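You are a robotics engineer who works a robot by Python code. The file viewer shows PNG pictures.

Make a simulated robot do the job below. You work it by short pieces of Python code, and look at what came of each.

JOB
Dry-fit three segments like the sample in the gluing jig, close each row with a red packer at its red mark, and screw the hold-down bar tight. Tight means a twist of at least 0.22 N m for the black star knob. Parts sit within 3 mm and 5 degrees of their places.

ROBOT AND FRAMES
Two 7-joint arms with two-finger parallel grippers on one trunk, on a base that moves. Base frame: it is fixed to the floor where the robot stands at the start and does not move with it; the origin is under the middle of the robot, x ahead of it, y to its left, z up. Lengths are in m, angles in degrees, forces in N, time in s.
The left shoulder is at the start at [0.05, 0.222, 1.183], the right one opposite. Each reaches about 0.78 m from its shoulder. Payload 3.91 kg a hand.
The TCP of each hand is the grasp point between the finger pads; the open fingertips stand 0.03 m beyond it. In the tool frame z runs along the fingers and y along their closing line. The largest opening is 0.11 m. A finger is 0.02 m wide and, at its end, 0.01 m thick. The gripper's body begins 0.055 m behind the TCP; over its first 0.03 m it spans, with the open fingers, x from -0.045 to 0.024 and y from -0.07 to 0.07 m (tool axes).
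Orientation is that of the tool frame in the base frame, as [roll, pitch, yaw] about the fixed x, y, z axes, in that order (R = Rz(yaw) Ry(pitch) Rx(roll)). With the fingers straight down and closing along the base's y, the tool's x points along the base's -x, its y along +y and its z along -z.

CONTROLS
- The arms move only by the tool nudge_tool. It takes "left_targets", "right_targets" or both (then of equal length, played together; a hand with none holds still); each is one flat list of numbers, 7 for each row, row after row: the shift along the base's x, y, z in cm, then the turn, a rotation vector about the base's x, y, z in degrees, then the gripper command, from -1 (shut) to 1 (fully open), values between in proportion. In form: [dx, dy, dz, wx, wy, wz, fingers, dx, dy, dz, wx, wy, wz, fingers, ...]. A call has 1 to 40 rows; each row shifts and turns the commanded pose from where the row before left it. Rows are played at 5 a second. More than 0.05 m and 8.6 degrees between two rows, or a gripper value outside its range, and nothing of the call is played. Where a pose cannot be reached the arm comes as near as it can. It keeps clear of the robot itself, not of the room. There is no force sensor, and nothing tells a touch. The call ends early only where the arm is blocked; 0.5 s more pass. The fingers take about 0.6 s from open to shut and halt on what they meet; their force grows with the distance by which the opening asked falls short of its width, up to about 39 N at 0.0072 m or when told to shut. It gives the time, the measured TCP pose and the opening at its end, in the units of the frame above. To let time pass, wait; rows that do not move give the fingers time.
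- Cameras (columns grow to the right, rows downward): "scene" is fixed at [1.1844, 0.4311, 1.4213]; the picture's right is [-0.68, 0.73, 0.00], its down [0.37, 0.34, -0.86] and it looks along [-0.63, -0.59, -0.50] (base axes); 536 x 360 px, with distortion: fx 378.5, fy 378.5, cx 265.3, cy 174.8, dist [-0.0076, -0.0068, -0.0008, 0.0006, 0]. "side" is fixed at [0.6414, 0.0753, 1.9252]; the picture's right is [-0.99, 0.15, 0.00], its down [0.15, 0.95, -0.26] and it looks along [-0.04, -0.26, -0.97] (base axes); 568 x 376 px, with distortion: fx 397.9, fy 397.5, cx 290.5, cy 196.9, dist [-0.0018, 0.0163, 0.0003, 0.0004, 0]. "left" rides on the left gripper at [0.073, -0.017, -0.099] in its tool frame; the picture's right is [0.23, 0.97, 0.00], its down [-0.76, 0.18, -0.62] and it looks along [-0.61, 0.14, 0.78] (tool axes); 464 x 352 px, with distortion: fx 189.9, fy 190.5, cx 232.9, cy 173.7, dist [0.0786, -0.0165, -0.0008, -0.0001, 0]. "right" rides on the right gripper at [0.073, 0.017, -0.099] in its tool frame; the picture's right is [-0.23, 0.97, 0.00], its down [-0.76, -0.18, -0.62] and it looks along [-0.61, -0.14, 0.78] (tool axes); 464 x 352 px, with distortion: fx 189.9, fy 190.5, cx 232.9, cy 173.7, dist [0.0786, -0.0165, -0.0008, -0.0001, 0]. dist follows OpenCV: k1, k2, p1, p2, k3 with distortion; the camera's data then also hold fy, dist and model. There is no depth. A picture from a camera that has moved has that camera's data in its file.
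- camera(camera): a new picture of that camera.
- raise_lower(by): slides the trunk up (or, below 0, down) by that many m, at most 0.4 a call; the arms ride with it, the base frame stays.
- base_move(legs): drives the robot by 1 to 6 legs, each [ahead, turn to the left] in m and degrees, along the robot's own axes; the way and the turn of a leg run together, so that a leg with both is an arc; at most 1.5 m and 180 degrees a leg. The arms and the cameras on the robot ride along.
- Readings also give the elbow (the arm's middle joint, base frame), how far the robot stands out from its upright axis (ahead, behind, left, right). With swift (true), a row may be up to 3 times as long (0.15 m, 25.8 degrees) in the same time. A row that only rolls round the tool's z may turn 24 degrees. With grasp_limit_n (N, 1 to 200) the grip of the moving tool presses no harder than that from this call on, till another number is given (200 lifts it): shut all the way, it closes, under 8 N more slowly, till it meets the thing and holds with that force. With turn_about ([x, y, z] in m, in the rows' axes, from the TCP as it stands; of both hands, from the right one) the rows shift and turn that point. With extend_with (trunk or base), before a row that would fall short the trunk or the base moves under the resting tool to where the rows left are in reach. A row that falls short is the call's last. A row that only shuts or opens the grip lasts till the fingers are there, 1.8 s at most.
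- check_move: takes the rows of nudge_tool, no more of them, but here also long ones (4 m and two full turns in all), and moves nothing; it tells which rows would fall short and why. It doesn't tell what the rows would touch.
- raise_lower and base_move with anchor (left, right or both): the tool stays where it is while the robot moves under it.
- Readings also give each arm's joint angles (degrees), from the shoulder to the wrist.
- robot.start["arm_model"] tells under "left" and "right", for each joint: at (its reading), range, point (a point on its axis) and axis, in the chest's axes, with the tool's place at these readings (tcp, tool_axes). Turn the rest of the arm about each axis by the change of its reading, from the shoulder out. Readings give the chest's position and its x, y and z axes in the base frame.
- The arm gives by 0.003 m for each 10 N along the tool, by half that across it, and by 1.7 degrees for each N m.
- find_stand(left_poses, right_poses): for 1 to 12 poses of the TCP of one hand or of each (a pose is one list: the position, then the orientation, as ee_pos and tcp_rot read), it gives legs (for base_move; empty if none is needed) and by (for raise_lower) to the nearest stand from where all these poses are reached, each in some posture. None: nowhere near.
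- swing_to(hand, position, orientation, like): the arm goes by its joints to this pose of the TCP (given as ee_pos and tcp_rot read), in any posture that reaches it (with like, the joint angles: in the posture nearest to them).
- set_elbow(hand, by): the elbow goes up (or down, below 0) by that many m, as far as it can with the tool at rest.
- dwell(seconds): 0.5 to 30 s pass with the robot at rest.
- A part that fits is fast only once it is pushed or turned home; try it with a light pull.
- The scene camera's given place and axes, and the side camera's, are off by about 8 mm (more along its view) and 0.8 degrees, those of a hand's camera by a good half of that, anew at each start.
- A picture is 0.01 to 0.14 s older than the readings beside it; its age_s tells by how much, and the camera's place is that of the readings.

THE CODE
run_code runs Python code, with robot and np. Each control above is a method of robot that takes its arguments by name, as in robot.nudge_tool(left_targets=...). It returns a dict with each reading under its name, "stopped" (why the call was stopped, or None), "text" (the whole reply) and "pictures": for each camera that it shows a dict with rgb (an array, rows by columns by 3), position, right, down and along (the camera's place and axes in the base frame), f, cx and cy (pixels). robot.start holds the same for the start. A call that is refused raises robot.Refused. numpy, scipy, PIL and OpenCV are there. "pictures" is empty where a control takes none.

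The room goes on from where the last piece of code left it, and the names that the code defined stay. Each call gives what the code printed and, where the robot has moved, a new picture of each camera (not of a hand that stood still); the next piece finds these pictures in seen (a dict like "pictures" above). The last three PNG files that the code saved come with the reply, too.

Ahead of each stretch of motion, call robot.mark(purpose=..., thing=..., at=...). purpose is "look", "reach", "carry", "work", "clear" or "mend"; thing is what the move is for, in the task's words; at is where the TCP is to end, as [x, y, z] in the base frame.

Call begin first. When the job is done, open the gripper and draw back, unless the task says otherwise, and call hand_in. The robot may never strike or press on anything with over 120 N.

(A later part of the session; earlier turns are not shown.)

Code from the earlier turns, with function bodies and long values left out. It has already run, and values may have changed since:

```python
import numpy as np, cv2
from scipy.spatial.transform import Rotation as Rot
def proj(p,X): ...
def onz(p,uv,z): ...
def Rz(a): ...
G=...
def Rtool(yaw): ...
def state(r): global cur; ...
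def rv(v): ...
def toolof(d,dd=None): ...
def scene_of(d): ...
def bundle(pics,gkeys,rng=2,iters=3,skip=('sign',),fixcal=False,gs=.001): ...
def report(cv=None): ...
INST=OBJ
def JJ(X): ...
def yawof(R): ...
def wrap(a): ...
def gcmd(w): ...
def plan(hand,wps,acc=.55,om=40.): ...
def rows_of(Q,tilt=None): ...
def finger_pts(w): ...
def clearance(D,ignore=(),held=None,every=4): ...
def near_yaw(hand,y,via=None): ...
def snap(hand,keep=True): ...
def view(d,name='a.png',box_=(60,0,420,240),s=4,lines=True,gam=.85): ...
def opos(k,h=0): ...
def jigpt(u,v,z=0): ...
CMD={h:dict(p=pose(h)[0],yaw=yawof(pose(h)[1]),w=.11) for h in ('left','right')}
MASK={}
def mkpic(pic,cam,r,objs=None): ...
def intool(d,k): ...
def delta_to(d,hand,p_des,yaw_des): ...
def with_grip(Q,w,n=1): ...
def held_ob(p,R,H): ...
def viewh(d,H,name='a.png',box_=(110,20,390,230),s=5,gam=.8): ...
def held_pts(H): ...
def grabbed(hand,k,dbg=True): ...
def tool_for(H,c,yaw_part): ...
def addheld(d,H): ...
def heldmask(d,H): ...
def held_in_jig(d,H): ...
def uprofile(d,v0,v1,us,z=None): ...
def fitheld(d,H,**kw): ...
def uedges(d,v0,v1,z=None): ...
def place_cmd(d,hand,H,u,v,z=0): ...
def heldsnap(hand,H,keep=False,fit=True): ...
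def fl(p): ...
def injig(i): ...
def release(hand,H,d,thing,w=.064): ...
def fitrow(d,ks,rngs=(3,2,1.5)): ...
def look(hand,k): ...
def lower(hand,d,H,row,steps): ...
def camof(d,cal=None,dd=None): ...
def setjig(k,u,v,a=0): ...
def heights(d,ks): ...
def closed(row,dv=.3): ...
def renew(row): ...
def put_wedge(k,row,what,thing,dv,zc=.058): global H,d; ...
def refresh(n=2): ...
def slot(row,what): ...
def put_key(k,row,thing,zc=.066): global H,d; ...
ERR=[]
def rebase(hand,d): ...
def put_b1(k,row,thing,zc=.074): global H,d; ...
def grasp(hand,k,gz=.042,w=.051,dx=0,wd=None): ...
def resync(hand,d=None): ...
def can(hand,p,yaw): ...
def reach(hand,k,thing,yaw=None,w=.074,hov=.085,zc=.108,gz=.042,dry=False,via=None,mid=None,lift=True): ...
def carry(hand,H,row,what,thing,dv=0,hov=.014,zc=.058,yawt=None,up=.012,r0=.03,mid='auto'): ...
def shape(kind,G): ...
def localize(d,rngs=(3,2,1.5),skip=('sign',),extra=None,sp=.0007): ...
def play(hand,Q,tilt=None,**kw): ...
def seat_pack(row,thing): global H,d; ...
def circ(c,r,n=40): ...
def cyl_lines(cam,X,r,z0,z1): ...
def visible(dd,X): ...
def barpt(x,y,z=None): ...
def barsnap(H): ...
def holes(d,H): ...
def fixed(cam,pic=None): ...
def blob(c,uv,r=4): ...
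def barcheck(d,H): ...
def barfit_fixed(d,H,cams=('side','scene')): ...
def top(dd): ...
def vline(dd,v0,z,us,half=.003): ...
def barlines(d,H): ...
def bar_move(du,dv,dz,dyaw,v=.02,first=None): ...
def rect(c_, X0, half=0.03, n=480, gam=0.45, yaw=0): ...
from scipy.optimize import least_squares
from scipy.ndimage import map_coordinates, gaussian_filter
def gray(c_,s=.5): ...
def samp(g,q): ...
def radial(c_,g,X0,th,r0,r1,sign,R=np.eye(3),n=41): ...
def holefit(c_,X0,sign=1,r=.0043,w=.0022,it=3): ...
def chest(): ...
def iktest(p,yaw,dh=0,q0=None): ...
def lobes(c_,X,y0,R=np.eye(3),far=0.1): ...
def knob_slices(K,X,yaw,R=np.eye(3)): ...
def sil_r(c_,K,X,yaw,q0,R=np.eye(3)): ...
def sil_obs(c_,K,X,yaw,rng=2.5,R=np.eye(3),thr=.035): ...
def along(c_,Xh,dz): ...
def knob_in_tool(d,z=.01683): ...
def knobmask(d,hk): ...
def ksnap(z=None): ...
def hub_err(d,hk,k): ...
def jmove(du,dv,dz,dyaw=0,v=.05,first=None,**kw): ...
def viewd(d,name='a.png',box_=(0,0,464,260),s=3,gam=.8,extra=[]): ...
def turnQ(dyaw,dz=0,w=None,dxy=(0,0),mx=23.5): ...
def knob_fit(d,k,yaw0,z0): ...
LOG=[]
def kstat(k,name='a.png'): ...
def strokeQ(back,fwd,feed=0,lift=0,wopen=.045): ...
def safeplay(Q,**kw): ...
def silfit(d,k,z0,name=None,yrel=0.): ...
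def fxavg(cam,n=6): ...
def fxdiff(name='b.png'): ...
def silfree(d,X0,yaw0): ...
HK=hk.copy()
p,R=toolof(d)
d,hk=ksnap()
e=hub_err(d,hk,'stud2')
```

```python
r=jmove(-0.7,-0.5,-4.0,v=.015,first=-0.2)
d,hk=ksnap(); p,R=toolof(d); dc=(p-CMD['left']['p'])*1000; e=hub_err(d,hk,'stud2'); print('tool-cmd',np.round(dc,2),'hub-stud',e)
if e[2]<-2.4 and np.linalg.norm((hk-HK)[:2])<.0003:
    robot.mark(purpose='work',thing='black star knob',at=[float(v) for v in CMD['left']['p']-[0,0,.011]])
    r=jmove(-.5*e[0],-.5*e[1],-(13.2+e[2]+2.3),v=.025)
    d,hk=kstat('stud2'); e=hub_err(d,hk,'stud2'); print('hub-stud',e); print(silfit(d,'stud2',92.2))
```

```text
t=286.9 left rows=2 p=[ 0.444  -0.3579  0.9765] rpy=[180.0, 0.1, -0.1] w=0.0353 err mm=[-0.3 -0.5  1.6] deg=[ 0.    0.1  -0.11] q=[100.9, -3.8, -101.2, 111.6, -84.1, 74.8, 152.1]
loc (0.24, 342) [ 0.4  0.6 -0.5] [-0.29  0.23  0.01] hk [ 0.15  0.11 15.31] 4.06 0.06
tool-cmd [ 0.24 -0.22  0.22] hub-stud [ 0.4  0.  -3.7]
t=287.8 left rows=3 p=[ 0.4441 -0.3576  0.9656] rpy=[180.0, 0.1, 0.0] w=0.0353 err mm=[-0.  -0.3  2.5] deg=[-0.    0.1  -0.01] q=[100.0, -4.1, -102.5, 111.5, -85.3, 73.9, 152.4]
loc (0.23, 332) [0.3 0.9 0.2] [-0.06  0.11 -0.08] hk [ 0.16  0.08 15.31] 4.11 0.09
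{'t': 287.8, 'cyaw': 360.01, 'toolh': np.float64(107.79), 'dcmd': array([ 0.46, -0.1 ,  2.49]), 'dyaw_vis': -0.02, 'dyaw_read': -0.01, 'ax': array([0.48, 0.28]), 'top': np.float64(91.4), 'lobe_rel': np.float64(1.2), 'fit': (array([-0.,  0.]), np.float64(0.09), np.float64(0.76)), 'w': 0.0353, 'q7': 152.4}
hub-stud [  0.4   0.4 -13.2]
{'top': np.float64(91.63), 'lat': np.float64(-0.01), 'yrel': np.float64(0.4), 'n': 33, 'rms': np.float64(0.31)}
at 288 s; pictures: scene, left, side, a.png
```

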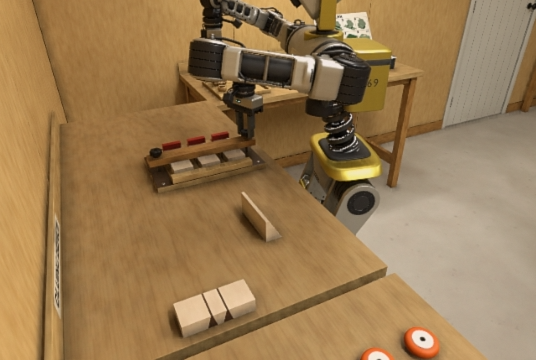

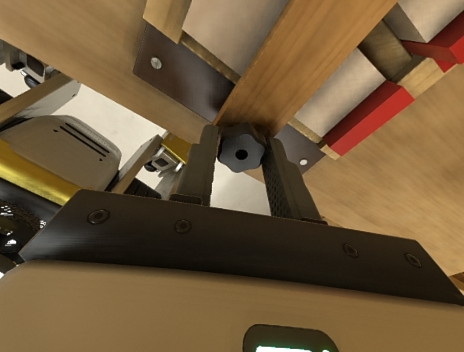

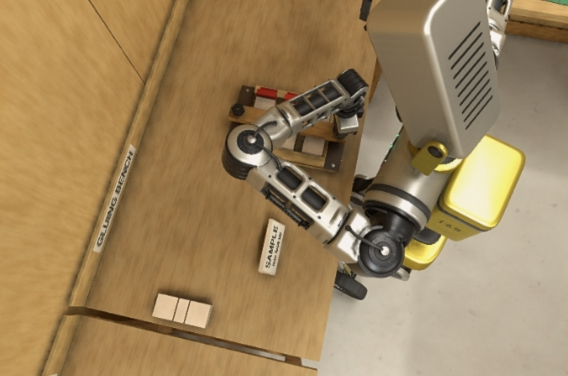

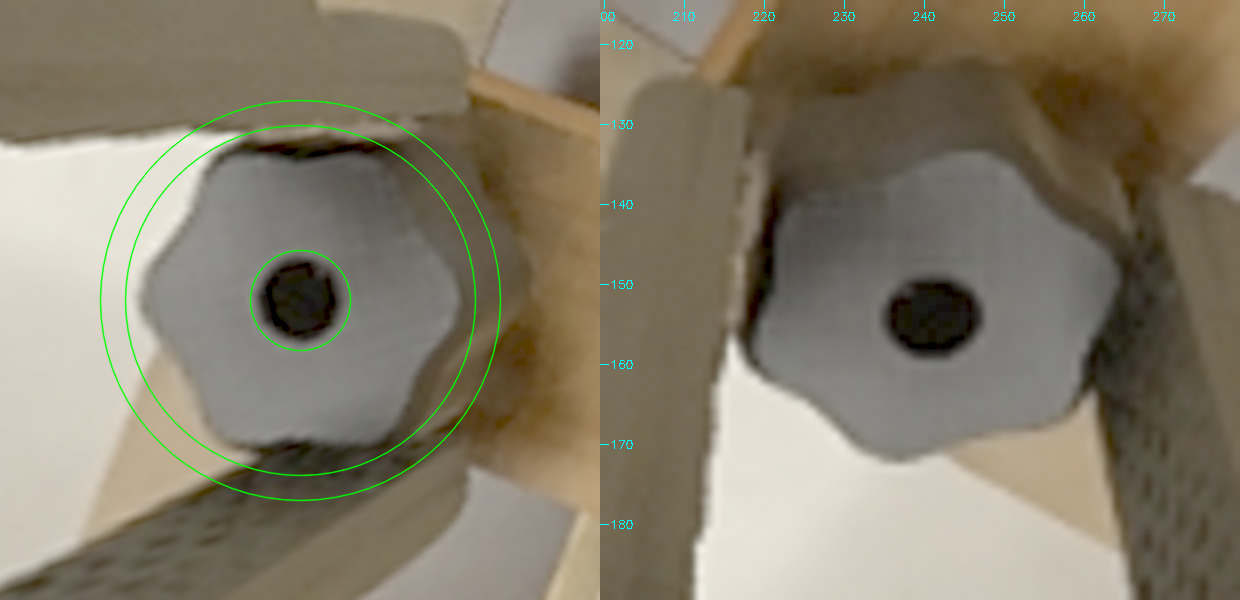

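```python
Q=turnQ(-312); t_=robot.check_move(left_targets=fl(rows_of(Q).ravel()))['text']; print(t_)
if t_.startswith('every'):
    r=safeplay(Q); d,hk=kstat('stud2',None); s_=silfit(d,'stud2',91,'a.png'); print(s_); DB=[d]
    if s_['top']<91.8:
        for i in range(2):
            Q=strokeQ(300,300,feed=1.05,lift=1.0 if i==0 else 0); r=safeplay(Q)
            d,hk=kstat('stud2',None); s2=silfit(d,'stud2',s_['top']-1,'a.png'); print(s2); DB.append(d)
            if not .6<s_['top']-s2['top']<1.5: break
            s_=s2
```

```text
every row is in reach
t=291.1 left rows=15 p=[ 0.4433 -0.3573  0.965 ] rpy=[179.8, 0.0, 47.8] w=0.0353 err mm=[-0.8 -0.   1.9] deg=[-0.13 -0.15 -0.21] q=[94.6, -3.4, -99.3, 111.4, -89.4, 79.5, -159.4]
loc (0.3, 360) [-0.3  0.9  0.2] [-0.12  0.07 -0.06] hk [-0.07  0.18 15.31] 4.13 0.88
{'t': 291.1, 'cyaw': 48.01, 'toolh': np.float64(106.53), 'dcmd': array([0.21, 0.37, 1.22]), 'dyaw_vis': -0.31, 'dyaw_read': -0.21, 'ax': array([0.4, 0.7]), 'top': np.float64(90.26), 'lobe_rel': np.float64(5.0), 'fit': (array([ 0.17, -0.08]), np.float64(0.91), np.float64(1.38)), 'w': 0.0353, 'q7': -159.4}
{'top': np.float64(89.96), 'lat': np.float64(0.01), 'yrel': np.float64(2.0), 'n': 31, 'rms': np.float64(0.31)}
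t=298.6 left rows=30 p=[ 0.4435 -0.3568  0.9634] rpy=[179.9, 0.1, 47.8] w=0.0353 err mm=[-0.6  0.5  0.3] deg=[-0.14 -0.01 -0.21] q=[94.7, -3.3, -99.4, 111.4, -89.2, 79.4, -159.5]
loc (0.32, 364) [0.3 0.4 0.4] [-0.08  0.03 -0.14] hk [-0.53  0.13 15.31] 3.89 0.69
{'t': 298.6, 'cyaw': 48.01, 'toolh': np.float64(106.0), 'dcmd': array([0.55, 0.76, 0.74]), 'dyaw_vis': -0.34, 'dyaw_read': -0.21, 'ax': array([0.67, 1.12]), 'top': np.float64(89.56), 'lobe_rel': np.float64(4.1), 'fit': (array([ 0.08, -0.04]), np.float64(0.76), np.float64(1.45)), 'w': 0.0353, 'q7': -159.5}
{'top': np.float64(88.89), 'lat': np.float64(-0.0), 'yrel': np.float64(2.1), 'n': 30, 'rms': np.float64(0.26)}
t=306.4 left rows=30 p=[ 0.4439 -0.358   0.963 ] rpy=[179.9, 0.2, 48.1] w=0.0353 err mm=[-0.2 -0.7  1. ] deg=[-0.22  0.06  0.09] q=[94.3, -3.3, -99.3, 111.4, -89.7, 79.4, -159.3]
loc (0.32, 357) [ 0.1  0.9 -0.1] [-0.14  0.08 -0.18] hk [ 0.08  0.2  15.31] 3.79 0.58
{'t': 306.4, 'cyaw': 48.01, 'toolh': np.float64(105.04), 'dcmd': array([0.17, 0.29, 0.84]), 'dyaw_vis': -0.17, 'dyaw_read': 0.09, 'ax': array([0.26, 0.6 ]), 'top': np.float64(88.65), 'lobe_rel': np.float64(-0.2), 'fit': (array([ 0.18, -0.08]), np.float64(0.58), np.float64(1.44)), 'w': 0.0353, 'q7': -159.3}
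{'top': np.float64(87.94), 'lat': np.float64(-0.3), 'yrel': np.float64(0.7), 'n': 32, 'rms': np.float64(0.3)}
at 306 s; pictures: scene, left, side, a.png
```

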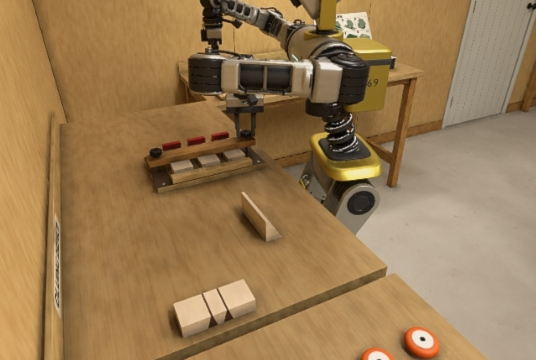

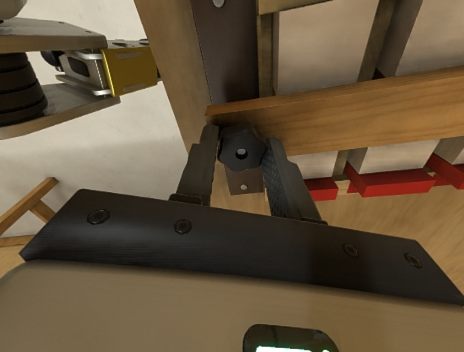

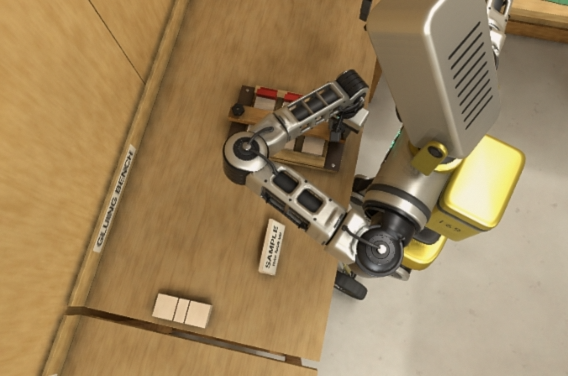

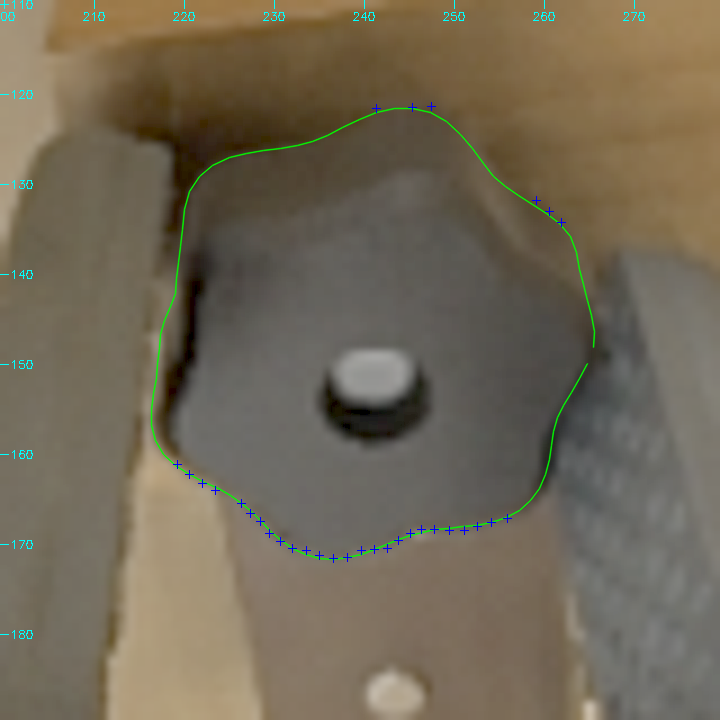

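```python
FA={k:fxavg(k) for k in ('scene','side')}
Q=strokeQ(300,300,feed=1.0); r=safeplay(Q)
d,hk=kstat('stud2',None); s2=silfit(d,'stud2',87,'a.png'); print(s2); DB.append(d)
FB=fxdiff()
```

```text
t=314.1 left rows=30 p=[ 0.4445 -0.3575  0.9625] rpy=[179.8, 0.0, 47.8] w=0.0353 err mm=[ 0.4 -0.2  1.5] deg=[-0.13 -0.15 -0.21] q=[94.5, -3.5, -100.1, 111.3, -89.7, 78.7, -159.4]
loc (0.3, 355) [-0.5  1.  -0.2] [-0.11  0.13 -0.19] hk [-0.22  0.29 15.31] 3.95 0.64
{'t': 314.1, 'cyaw': 48.01, 'toolh': np.float64(103.61), 'dcmd': array([0.22, 0.35, 0.4 ]), 'dyaw_vis': -0.42, 'dyaw_read': -0.21, 'ax': array([0.36, 0.69]), 'top': np.float64(87.6), 'lobe_rel': np.float64(1.9), 'fit': (array([ 0.2 , -0.09]), np.float64(0.64), np.float64(1.34)), 'w': 0.0353, 'q7': -159.4}
{'top': np.float64(86.98), 'lat': np.float64(0.03), 'yrel': np.float64(0.9), 'n': 33, 'rms': np.float64(0.41)}
at 314 s; pictures: scene, side, a.png, b.png
```

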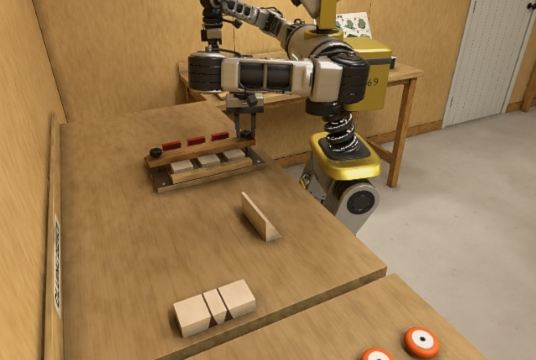

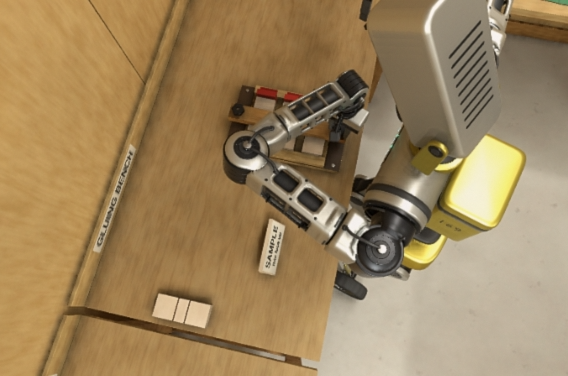

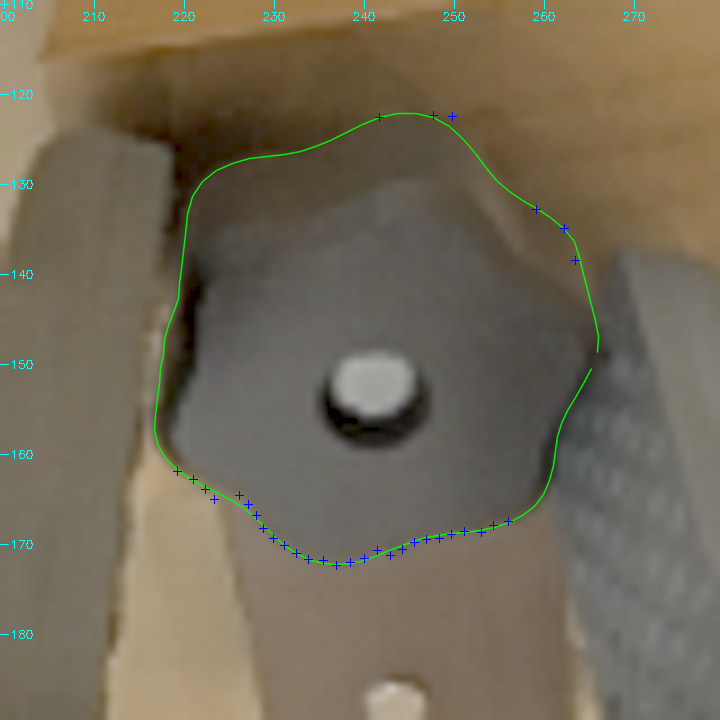

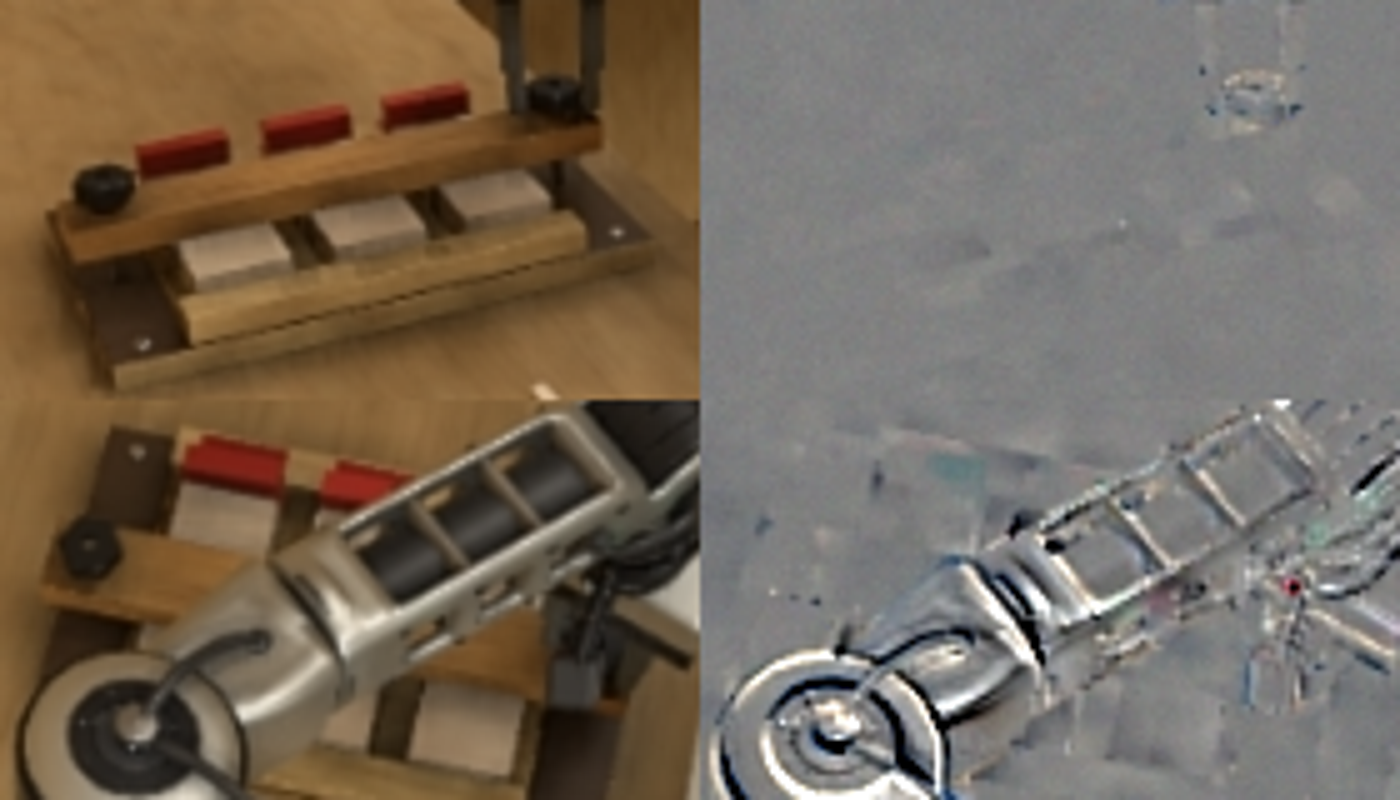

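```python
Q=strokeQ(300,180,feed=0.4); r=safeplay(Q)
d,hk=kstat('stud2',None); s2=silfit(d,'stud2',86.8,'a.png'); print(s2); DB.append(d)
FB=fxdiff()
```

```text
t=320.7 left rows=25 p=[ 0.4451 -0.3576  0.9609] rpy=[179.8, 0.3, 168.0] w=0.0353 err mm=[ 1.  -0.3  0.3] deg=[ 0.13 -0.34 -0.01] q=[95.6, -3.7, -100.4, 111.2, -88.7, 78.4, -39.1]
loc (0.37, 265) [-0.4 -0.3 -0.6] [0.   0.23 0.1 ] hk [-0.84  0.35 15.32] 3.89 0.53
{'t': 320.7, 'cyaw': 168.01, 'toolh': np.float64(102.32), 'dcmd': array([ 0.29, -0.57, -0.48]), 'dyaw_vis': 0.1, 'dyaw_read': -0.01, 'ax': array([ 0.49, -0.08]), 'top': np.float64(89.04), 'lobe_rel': np.float64(-0.2), 'fit': (array([ 0.01, -0.06]), np.float64(0.53), np.float64(0.4)), 'w': 0.0353, 'q7': -39.1}
{'top': np.float64(88.01), 'lat': np.float64(0.16), 'yrel': np.float64(-0.4), 'n': 54, 'rms': np.float64(0.42)}
at 321 s; pictures: scene, left, side, a.png, b.png
```

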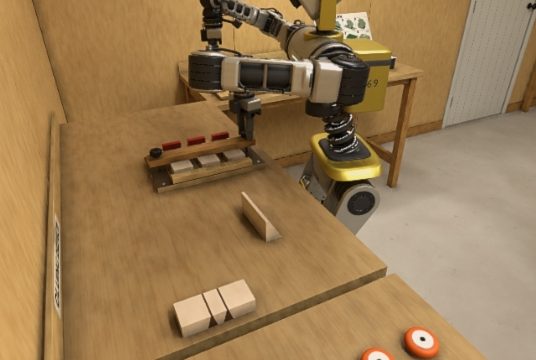

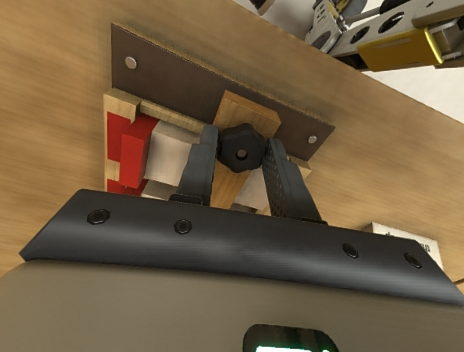

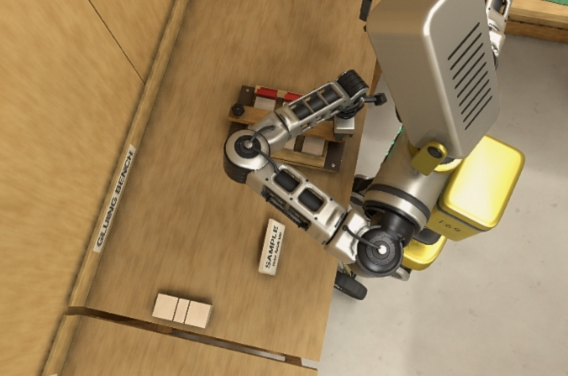

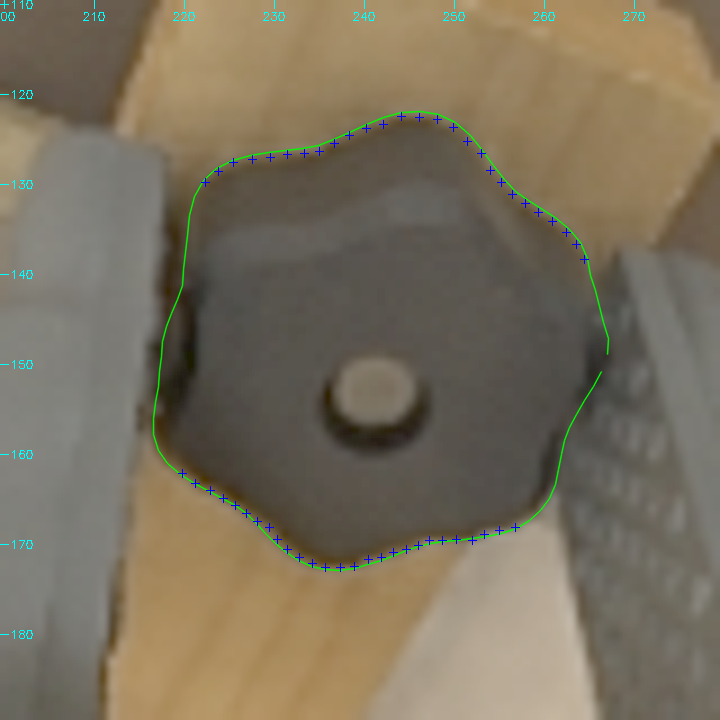

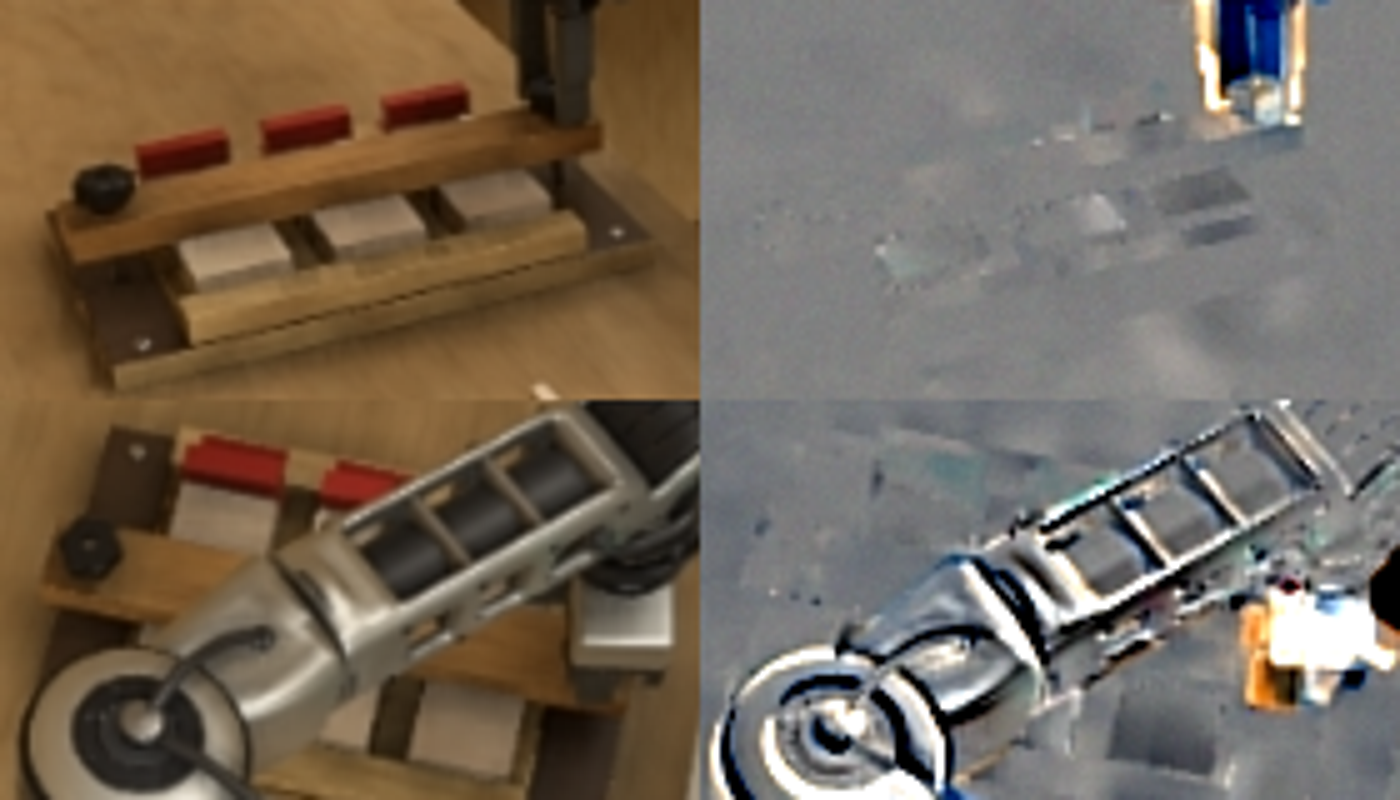

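```python
for i in range(2):
    r=safeplay(turnQ(-60,dz=-.3,mx=20))
    d,hk=kstat('stud2',None); s2=silfit(d,'stud2',87,'a.png'); print(s2); DB.append(d)
    if LOG[-1]['dyaw_vis']>.55 or abs(s2['yrel'])>4: break
FB=fxdiff()
```

```text
t=321.9 left rows=4 p=[ 0.4438 -0.3582  0.9593] rpy=[179.7, -0.2, 108.1] w=0.0355 err mm=[-0.3 -0.9 -1. ] deg=[ 0.28 -0.22  0.09] q=[94.7, -3.6, -99.8, 111.0, -89.1, 79.2, -99.3]
loc (0.34, 295) [-0.2 -0.6  0.3] [-0.19  0.   -0.01] hk [-0.51  0.34 15.31] 3.72 0.54
{'t': 321.9, 'cyaw': 108.01, 'toolh': np.float64(102.11), 'dcmd': array([ 0.18, -0.68, -0.39]), 'dyaw_vis': 0.04, 'dyaw_read': 0.09, 'ax': array([ 0.41, -0.23]), 'top': np.float64(88.32), 'lobe_rel': np.float64(4.2), 'fit': (array([0.28, 0.2 ]), np.float64(0.54), np.float64(0.39)), 'w': 0.0355, 'q7': -99.3}
{'top': np.float64(86.88), 'lat': np.float64(0.54), 'yrel': np.float64(4.2), 'n': 47, 'rms': np.float64(0.27)}
at 322 s; pictures: scene, left, side, a.png, b.png
```

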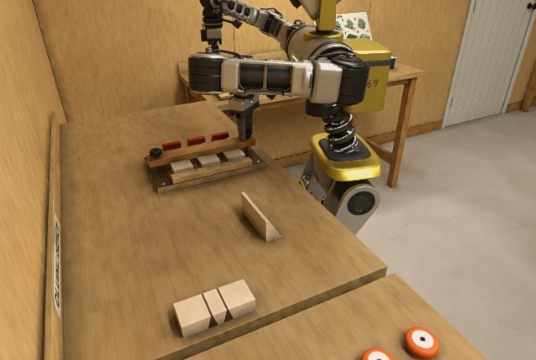

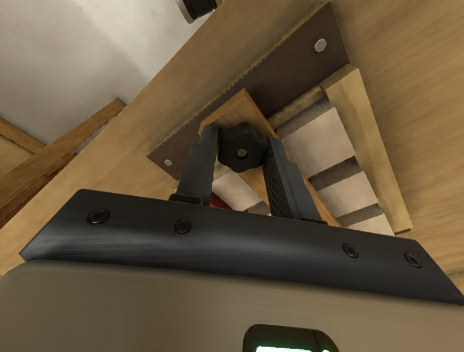

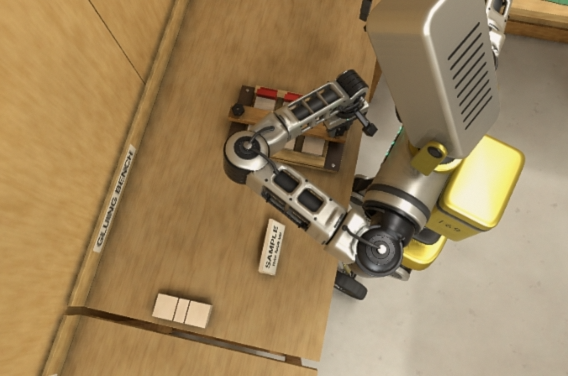

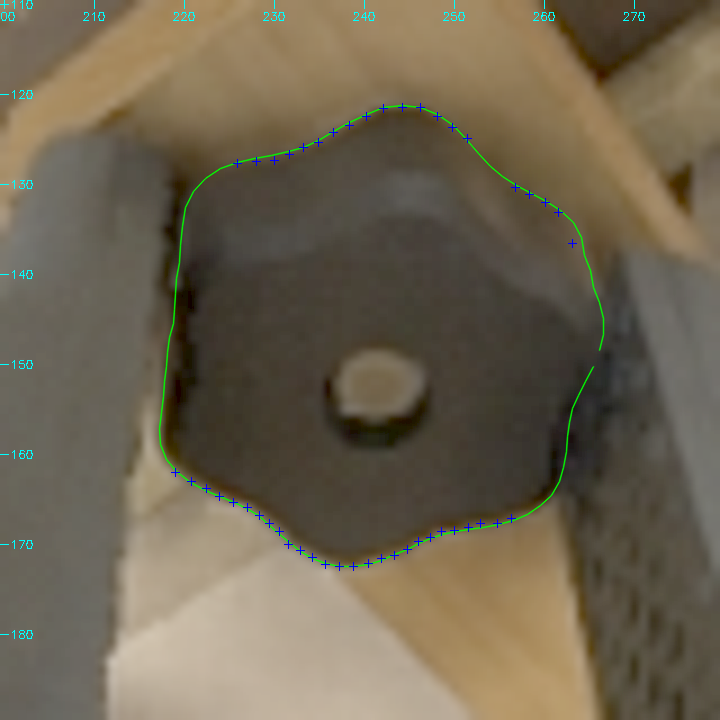

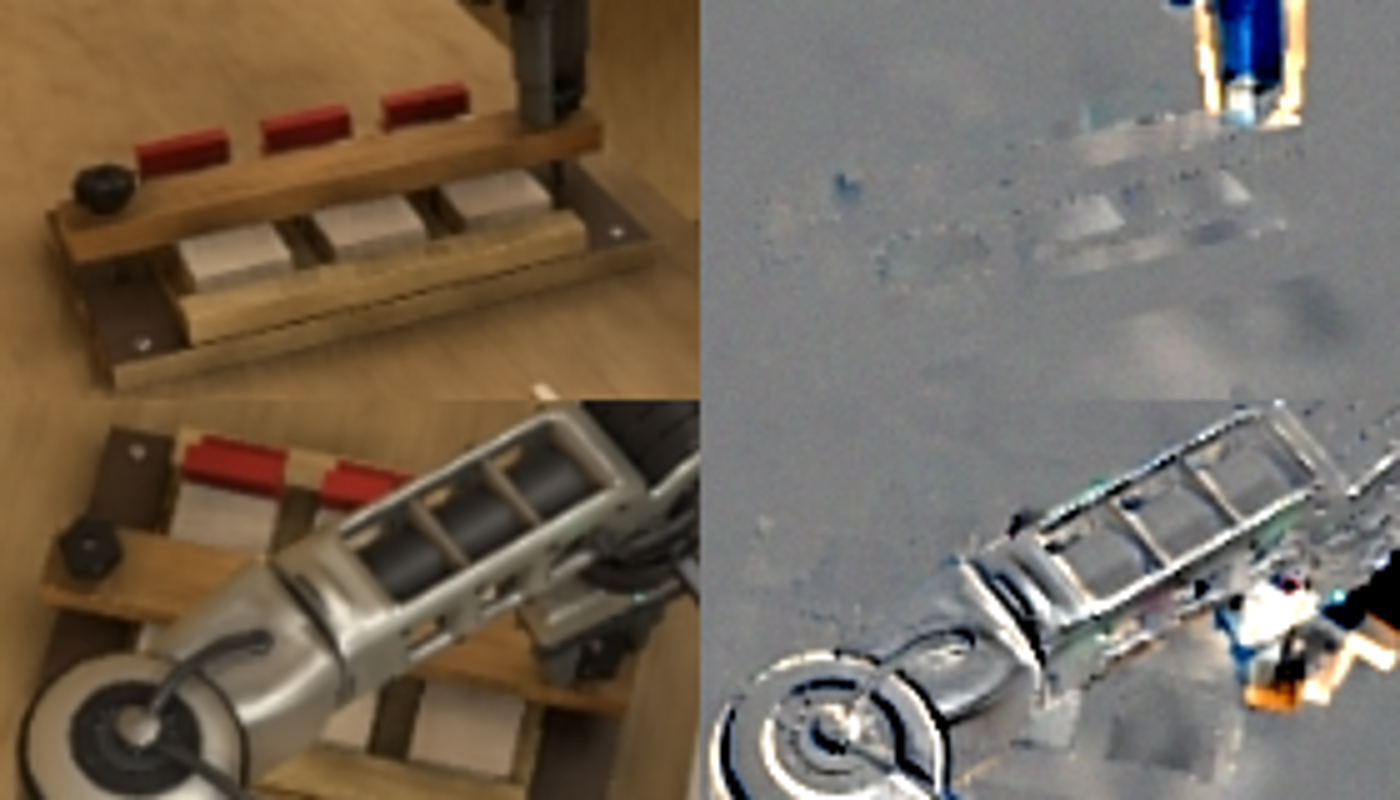

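```python
def slowQ(dyaw,n):
    c=CMD['left']; wt=np.ones(n); wt[-1]=.4; wt[0]=.6; s=np.r_[0,0,np.cumsum(wt)]/wt.sum()
    return np.c_[np.tile(c['p'],(n+2,1)),c['yaw']+s*dyaw,np.zeros(n+2)]
def kyaw(d,s): return round(CMD['left']['yaw']+wrap(yawof(toolof(d)[1])-CMD['left']['yaw'])+s['yrel'],1)
print('knob yaw',kyaw(d,s2))
r=safeplay(slowQ(-15,4),grasp_limit_n=26)
d,hk=kstat('stud2',None); s2=silfit(d,'stud2',87,'a.png',yrel=s2['yrel']+5); print(s2,'knob yaw',kyaw(d,s2)); DB.append(d)
FB=fxdiff()
```

```text
knob yaw 112.2
t=323.4 left rows=5 p=[ 0.4437 -0.358   0.9597] rpy=[-179.9, 0.0, 93.3] w=0.0343 err mm=[-0.4 -0.7 -0.6] deg=[-0.01  0.1   0.29] q=[94.4, -3.5, -100.5, 111.2, -89.8, 78.3, -114.0]
loc (0.25, 321) [-0.4 -0.1  0.2] [-0.23 -0.02 -0.04] hk [-0.26  0.31 15.31] 3.81 0.68
{'t': 323.4, 'cyaw': 93.01, 'toolh': np.float64(102.41), 'dcmd': array([ 0.12, -0.38, -0.09]), 'dyaw_vis': 0.25, 'dyaw_read': 0.29, 'ax': array([ 0.25, -0.05]), 'top': np.float64(87.82), 'lobe_rel': np.float64(13.8), 'fit': (array([0.4 , 0.15]), np.float64(0.6), np.float64(0.16)), 'w': 0.0343, 'q7': -114.0}
{'top': np.float64(86.6), 'lat': np.float64(0.39), 'yrel': np.float64(13.6), 'n': 41, 'rms': np.float64(0.4)} knob yaw 106.9
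at 323 s; pictures: scene, left, side, a.png, b.png
```

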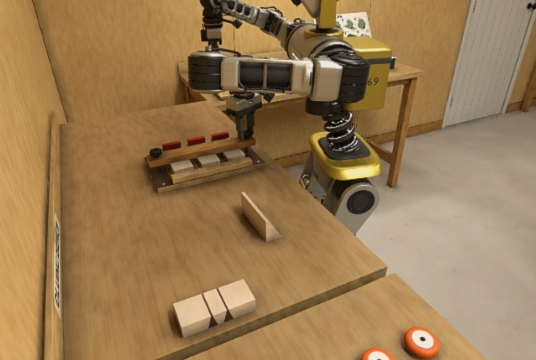

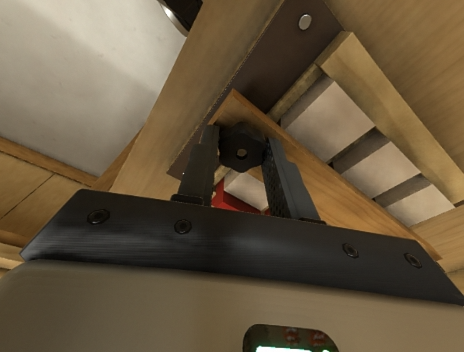

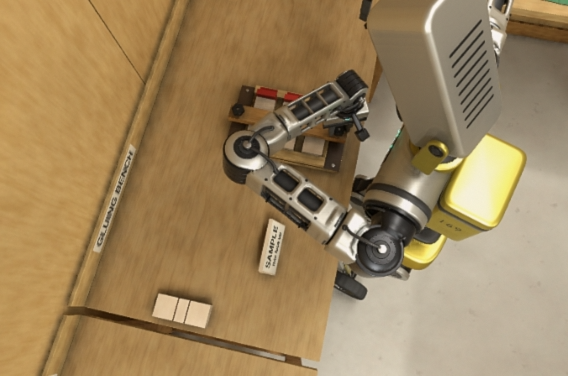

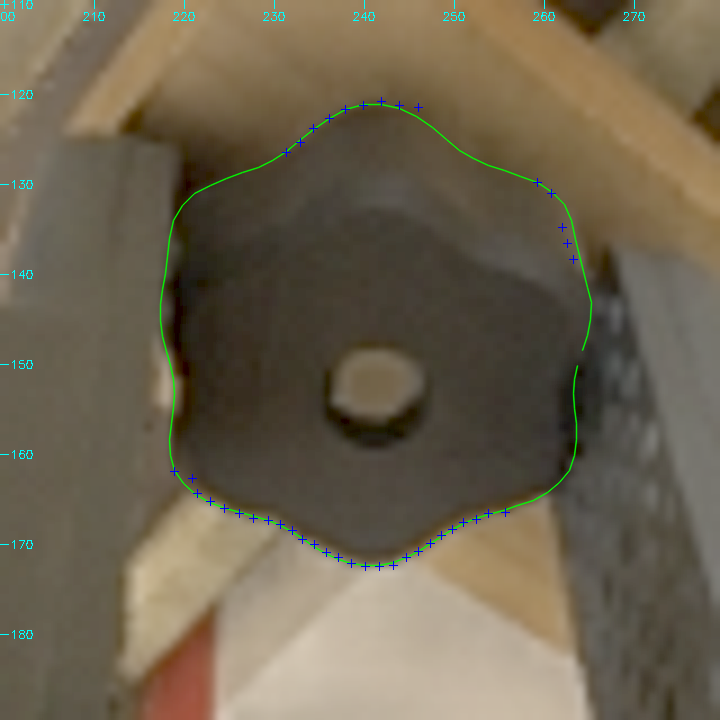

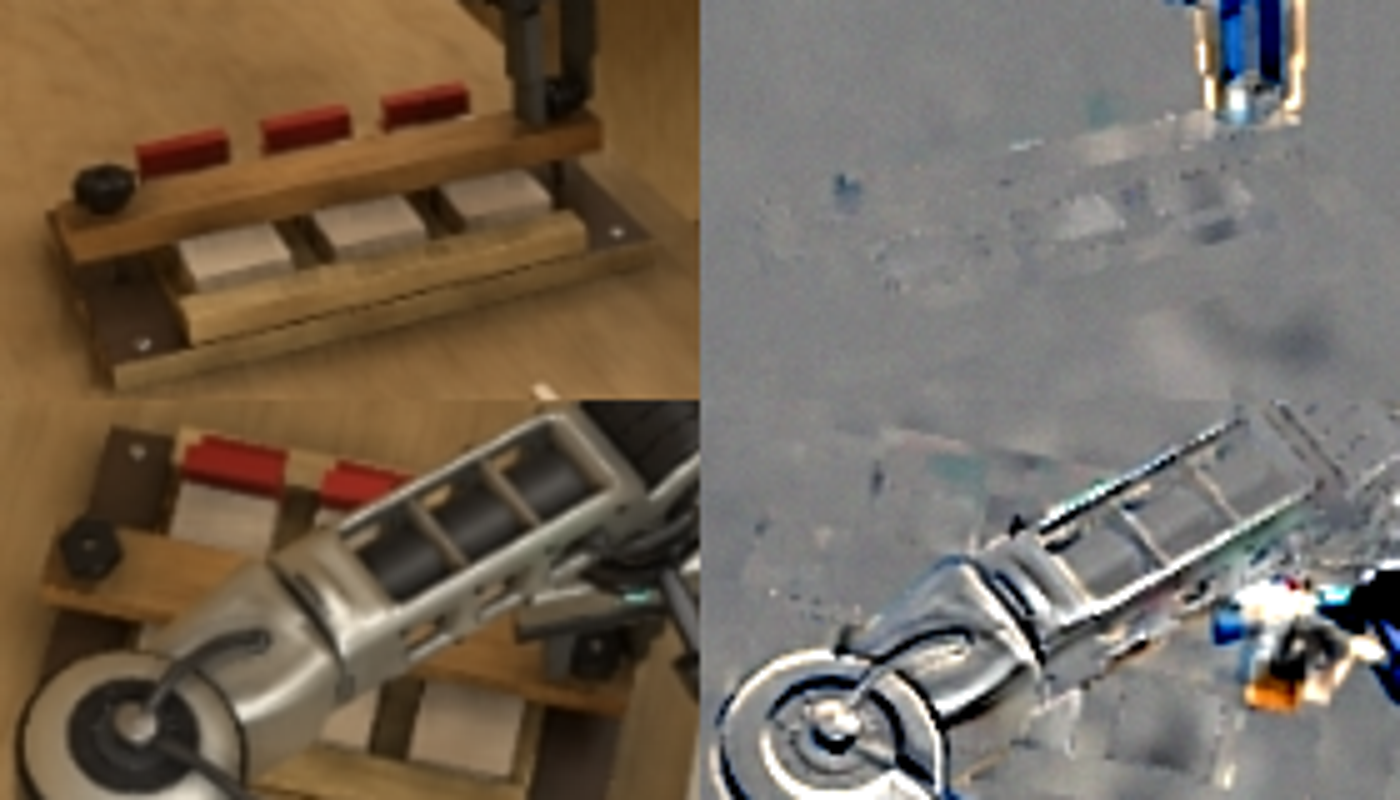

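```python
def avgsnap(n=4):
    d=snap('left',keep=False); ims=[d['raw']['rgb'].astype(np.float32)]+[robot.camera(camera='left')['pictures']['left']['rgb'].astype(np.float32) for _ in range(n-1)]
    return d,np.mean(ims,0)
def relrot(dref,imA,imB,z=.0658):
    """rotation (deg, about z) and shift (mm) of the hand from picture A to B, from the scene round the stud"""
    c_=camof(dref); p,R=toolof(dref); g=lambda im:gaussian_filter(im.mean(2)/im.mean(),.8)
    A,B=g(imA),g(imB); m=~cv2.dilate(MASK['left'].astype(np.uint8),np.ones((9,9),np.uint8)).astype(bool); m[105:,150:335]=False; m[185:]=False
    gy,gx=np.gradient(A); m&=np.hypot(gx,gy)>.02; v,u=np.nonzero(m)
    X=np.array([onz(c_,(a,b),G['zt']+.046) for a,b in zip(u[::3],v[::3])]) if False else None
    # plane points by inverse mapping on a grid
    s=np.arange(-.16,.16,.001); P=np.stack(np.meshgrid(s,s),-1).reshape(-1,2); P=np.c_[P+p[:2],np.full(len(P),G['zt']+.046)]
    J_=(P-jigpt(0,0,0))@Rz(INST['jig']['yaw']); P=P[(np.abs(J_[:,0])<.17)&(np.abs(J_[:,1])<.1)]
    P=P[(P-c_['position'])@c_['along']>.05]; q=proj(c_,P); ok=(q[:,0]>4)&(q[:,0]<459)&(q[:,1]>4)&(q[:,1]<300); P,q=P[ok],q[ok]
    ok=m[np.round(q[:,1]).astype(int),np.round(q[:,0]).astype(int)]; P,q=P[ok],q[ok]; a=map_coordinates(A,[q[:,1],q[:,0]],order=1)
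    def f(x):
        Pn=(P-p-np.array([x[1],x[2],x[3]])/1000)@Rz(x[0])+p; qq=proj(c_,Pn); return map_coordinates(B,[qq[:,1],qq[:,0]],order=1,mode='nearest')*x[4]-a
    o=least_squares(f,[0,0,0,0,1.],loss='soft_l1',f_scale=.02,diff_step=None,x_scale=[.1,.2,.2,.2,.02],jac='3-point')
    return np.round(o.x,3),len(P)
print(type(d['raw']),list(d['raw'].keys()) if isinstance(d['raw'],dict) else '')
d1,I1=avgsnap(); d1['mask']=d['mask']; localize(d1)
r=state(robot.dwell(seconds=1.5)); print(r['left_tcp_rot'],r['left_joint angles'],r['left_gripper_width'])
d2,I2=avgsnap(); print(relrot(d1,I1,I2))
d,hk=kstat('stud2',None); s2=silfit(d,'stud2',87,None,yrel=s2['yrel']); print(s2,'knob yaw',kyaw(d,s2))
```

```text
<class 'dict'> ['position', 'right', 'down', 'along', 'f', 'cx', 'cy', 'fy', 'dist', 'model', 'age_s', 'rgb']
[-179.9, 0.1, 93.0] [94.4, -3.5, -100.5, 111.2, -89.8, 78.3, -114.3] 0.0343
(array([-0.211, -0.046,  0.004, -0.041,  1.001]), 4485)
loc (0.28, 318) [-0.7 -0.2  0.4] [-0.14 -0.05  0.02] hk [-0.23  0.32 15.31] 3.86 0.71
{'t': 324.9, 'cyaw': 93.01, 'toolh': np.float64(102.39), 'dcmd': array([ 0.14, -0.47, -0.11]), 'dyaw_vis': 0.05, 'dyaw_read': -0.01, 'ax': array([ 0.26, -0.12]), 'top': np.float64(87.82), 'lobe_rel': np.float64(13.7), 'fit': (array([0.43, 0.16]), np.float64(0.71), np.float64(0.17)), 'w': 0.0343, 'q7': -114.3}
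{'top': np.float64(86.66), 'lat': np.float64(0.4), 'yrel': np.float64(14.0), 'n': 39, 'rms': np.float64(0.39)} knob yaw 107.1
at 325 s; pictures: scene, side
```

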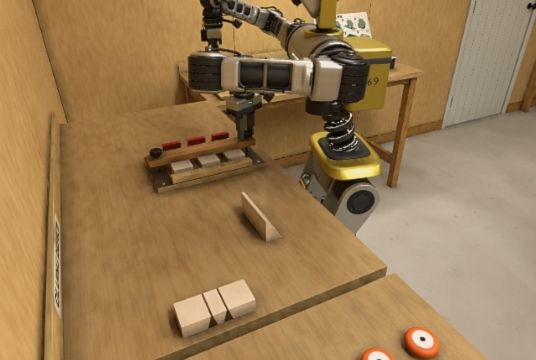

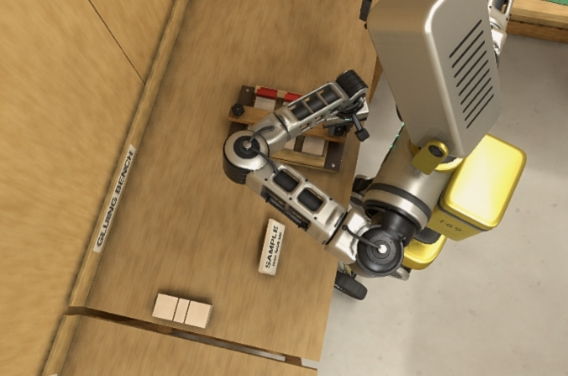

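```python
k0=kyaw(d,s2)
r=safeplay(slowQ(-16,4),grasp_limit_n=200)
d1,I1=avgsnap()
d,hk=kstat('stud2',None); s2=silfit(d,'stud2',87,'a.png',yrel=s2['yrel']+9); print(s2,'knob yaw',k0,'->',kyaw(d,s2)); DB.append(d)
d1['mask']=d['mask']; localize(d1)
FB=fxdiff()
```

```text
t=326.7 left rows=5 p=[ 0.4436 -0.358   0.9596] rpy=[-179.8, 0.1, 77.7] w=0.0339 err mm=[-0.5 -0.7 -0.7] deg=[-0.05  0.22  0.69] q=[94.3, -3.4, -100.5, 111.2, -89.8, 78.4, -129.6]
loc (0.28, 325) [0.1 0.3 0.6] [-0.09 -0.04 -0.02] hk [-0.21  0.26 15.31] 3.83 0.71
{'t': 326.7, 'cyaw': 77.01, 'toolh': np.float64(102.57), 'dcmd': array([ 0.1 , -0.4 ,  0.07]), 'dyaw_vis': 0.65, 'dyaw_read': 0.69, 'ax': array([ 0.19, -0.01]), 'top': np.float64(87.7), 'lobe_rel': np.float64(13.9), 'fit': (array([0.33, 0.03]), np.float64(0.7), np.float64(0.23)), 'w': 0.0339, 'q7': -129.6}
{'top': np.float64(86.47), 'lat': np.float64(0.39), 'yrel': np.float64(14.1), 'n': 36, 'rms': np.float64(0.39)} knob yaw 107.1 -> 91.8
at 327 s; pictures: scene, left, side, a.png, b.png
```

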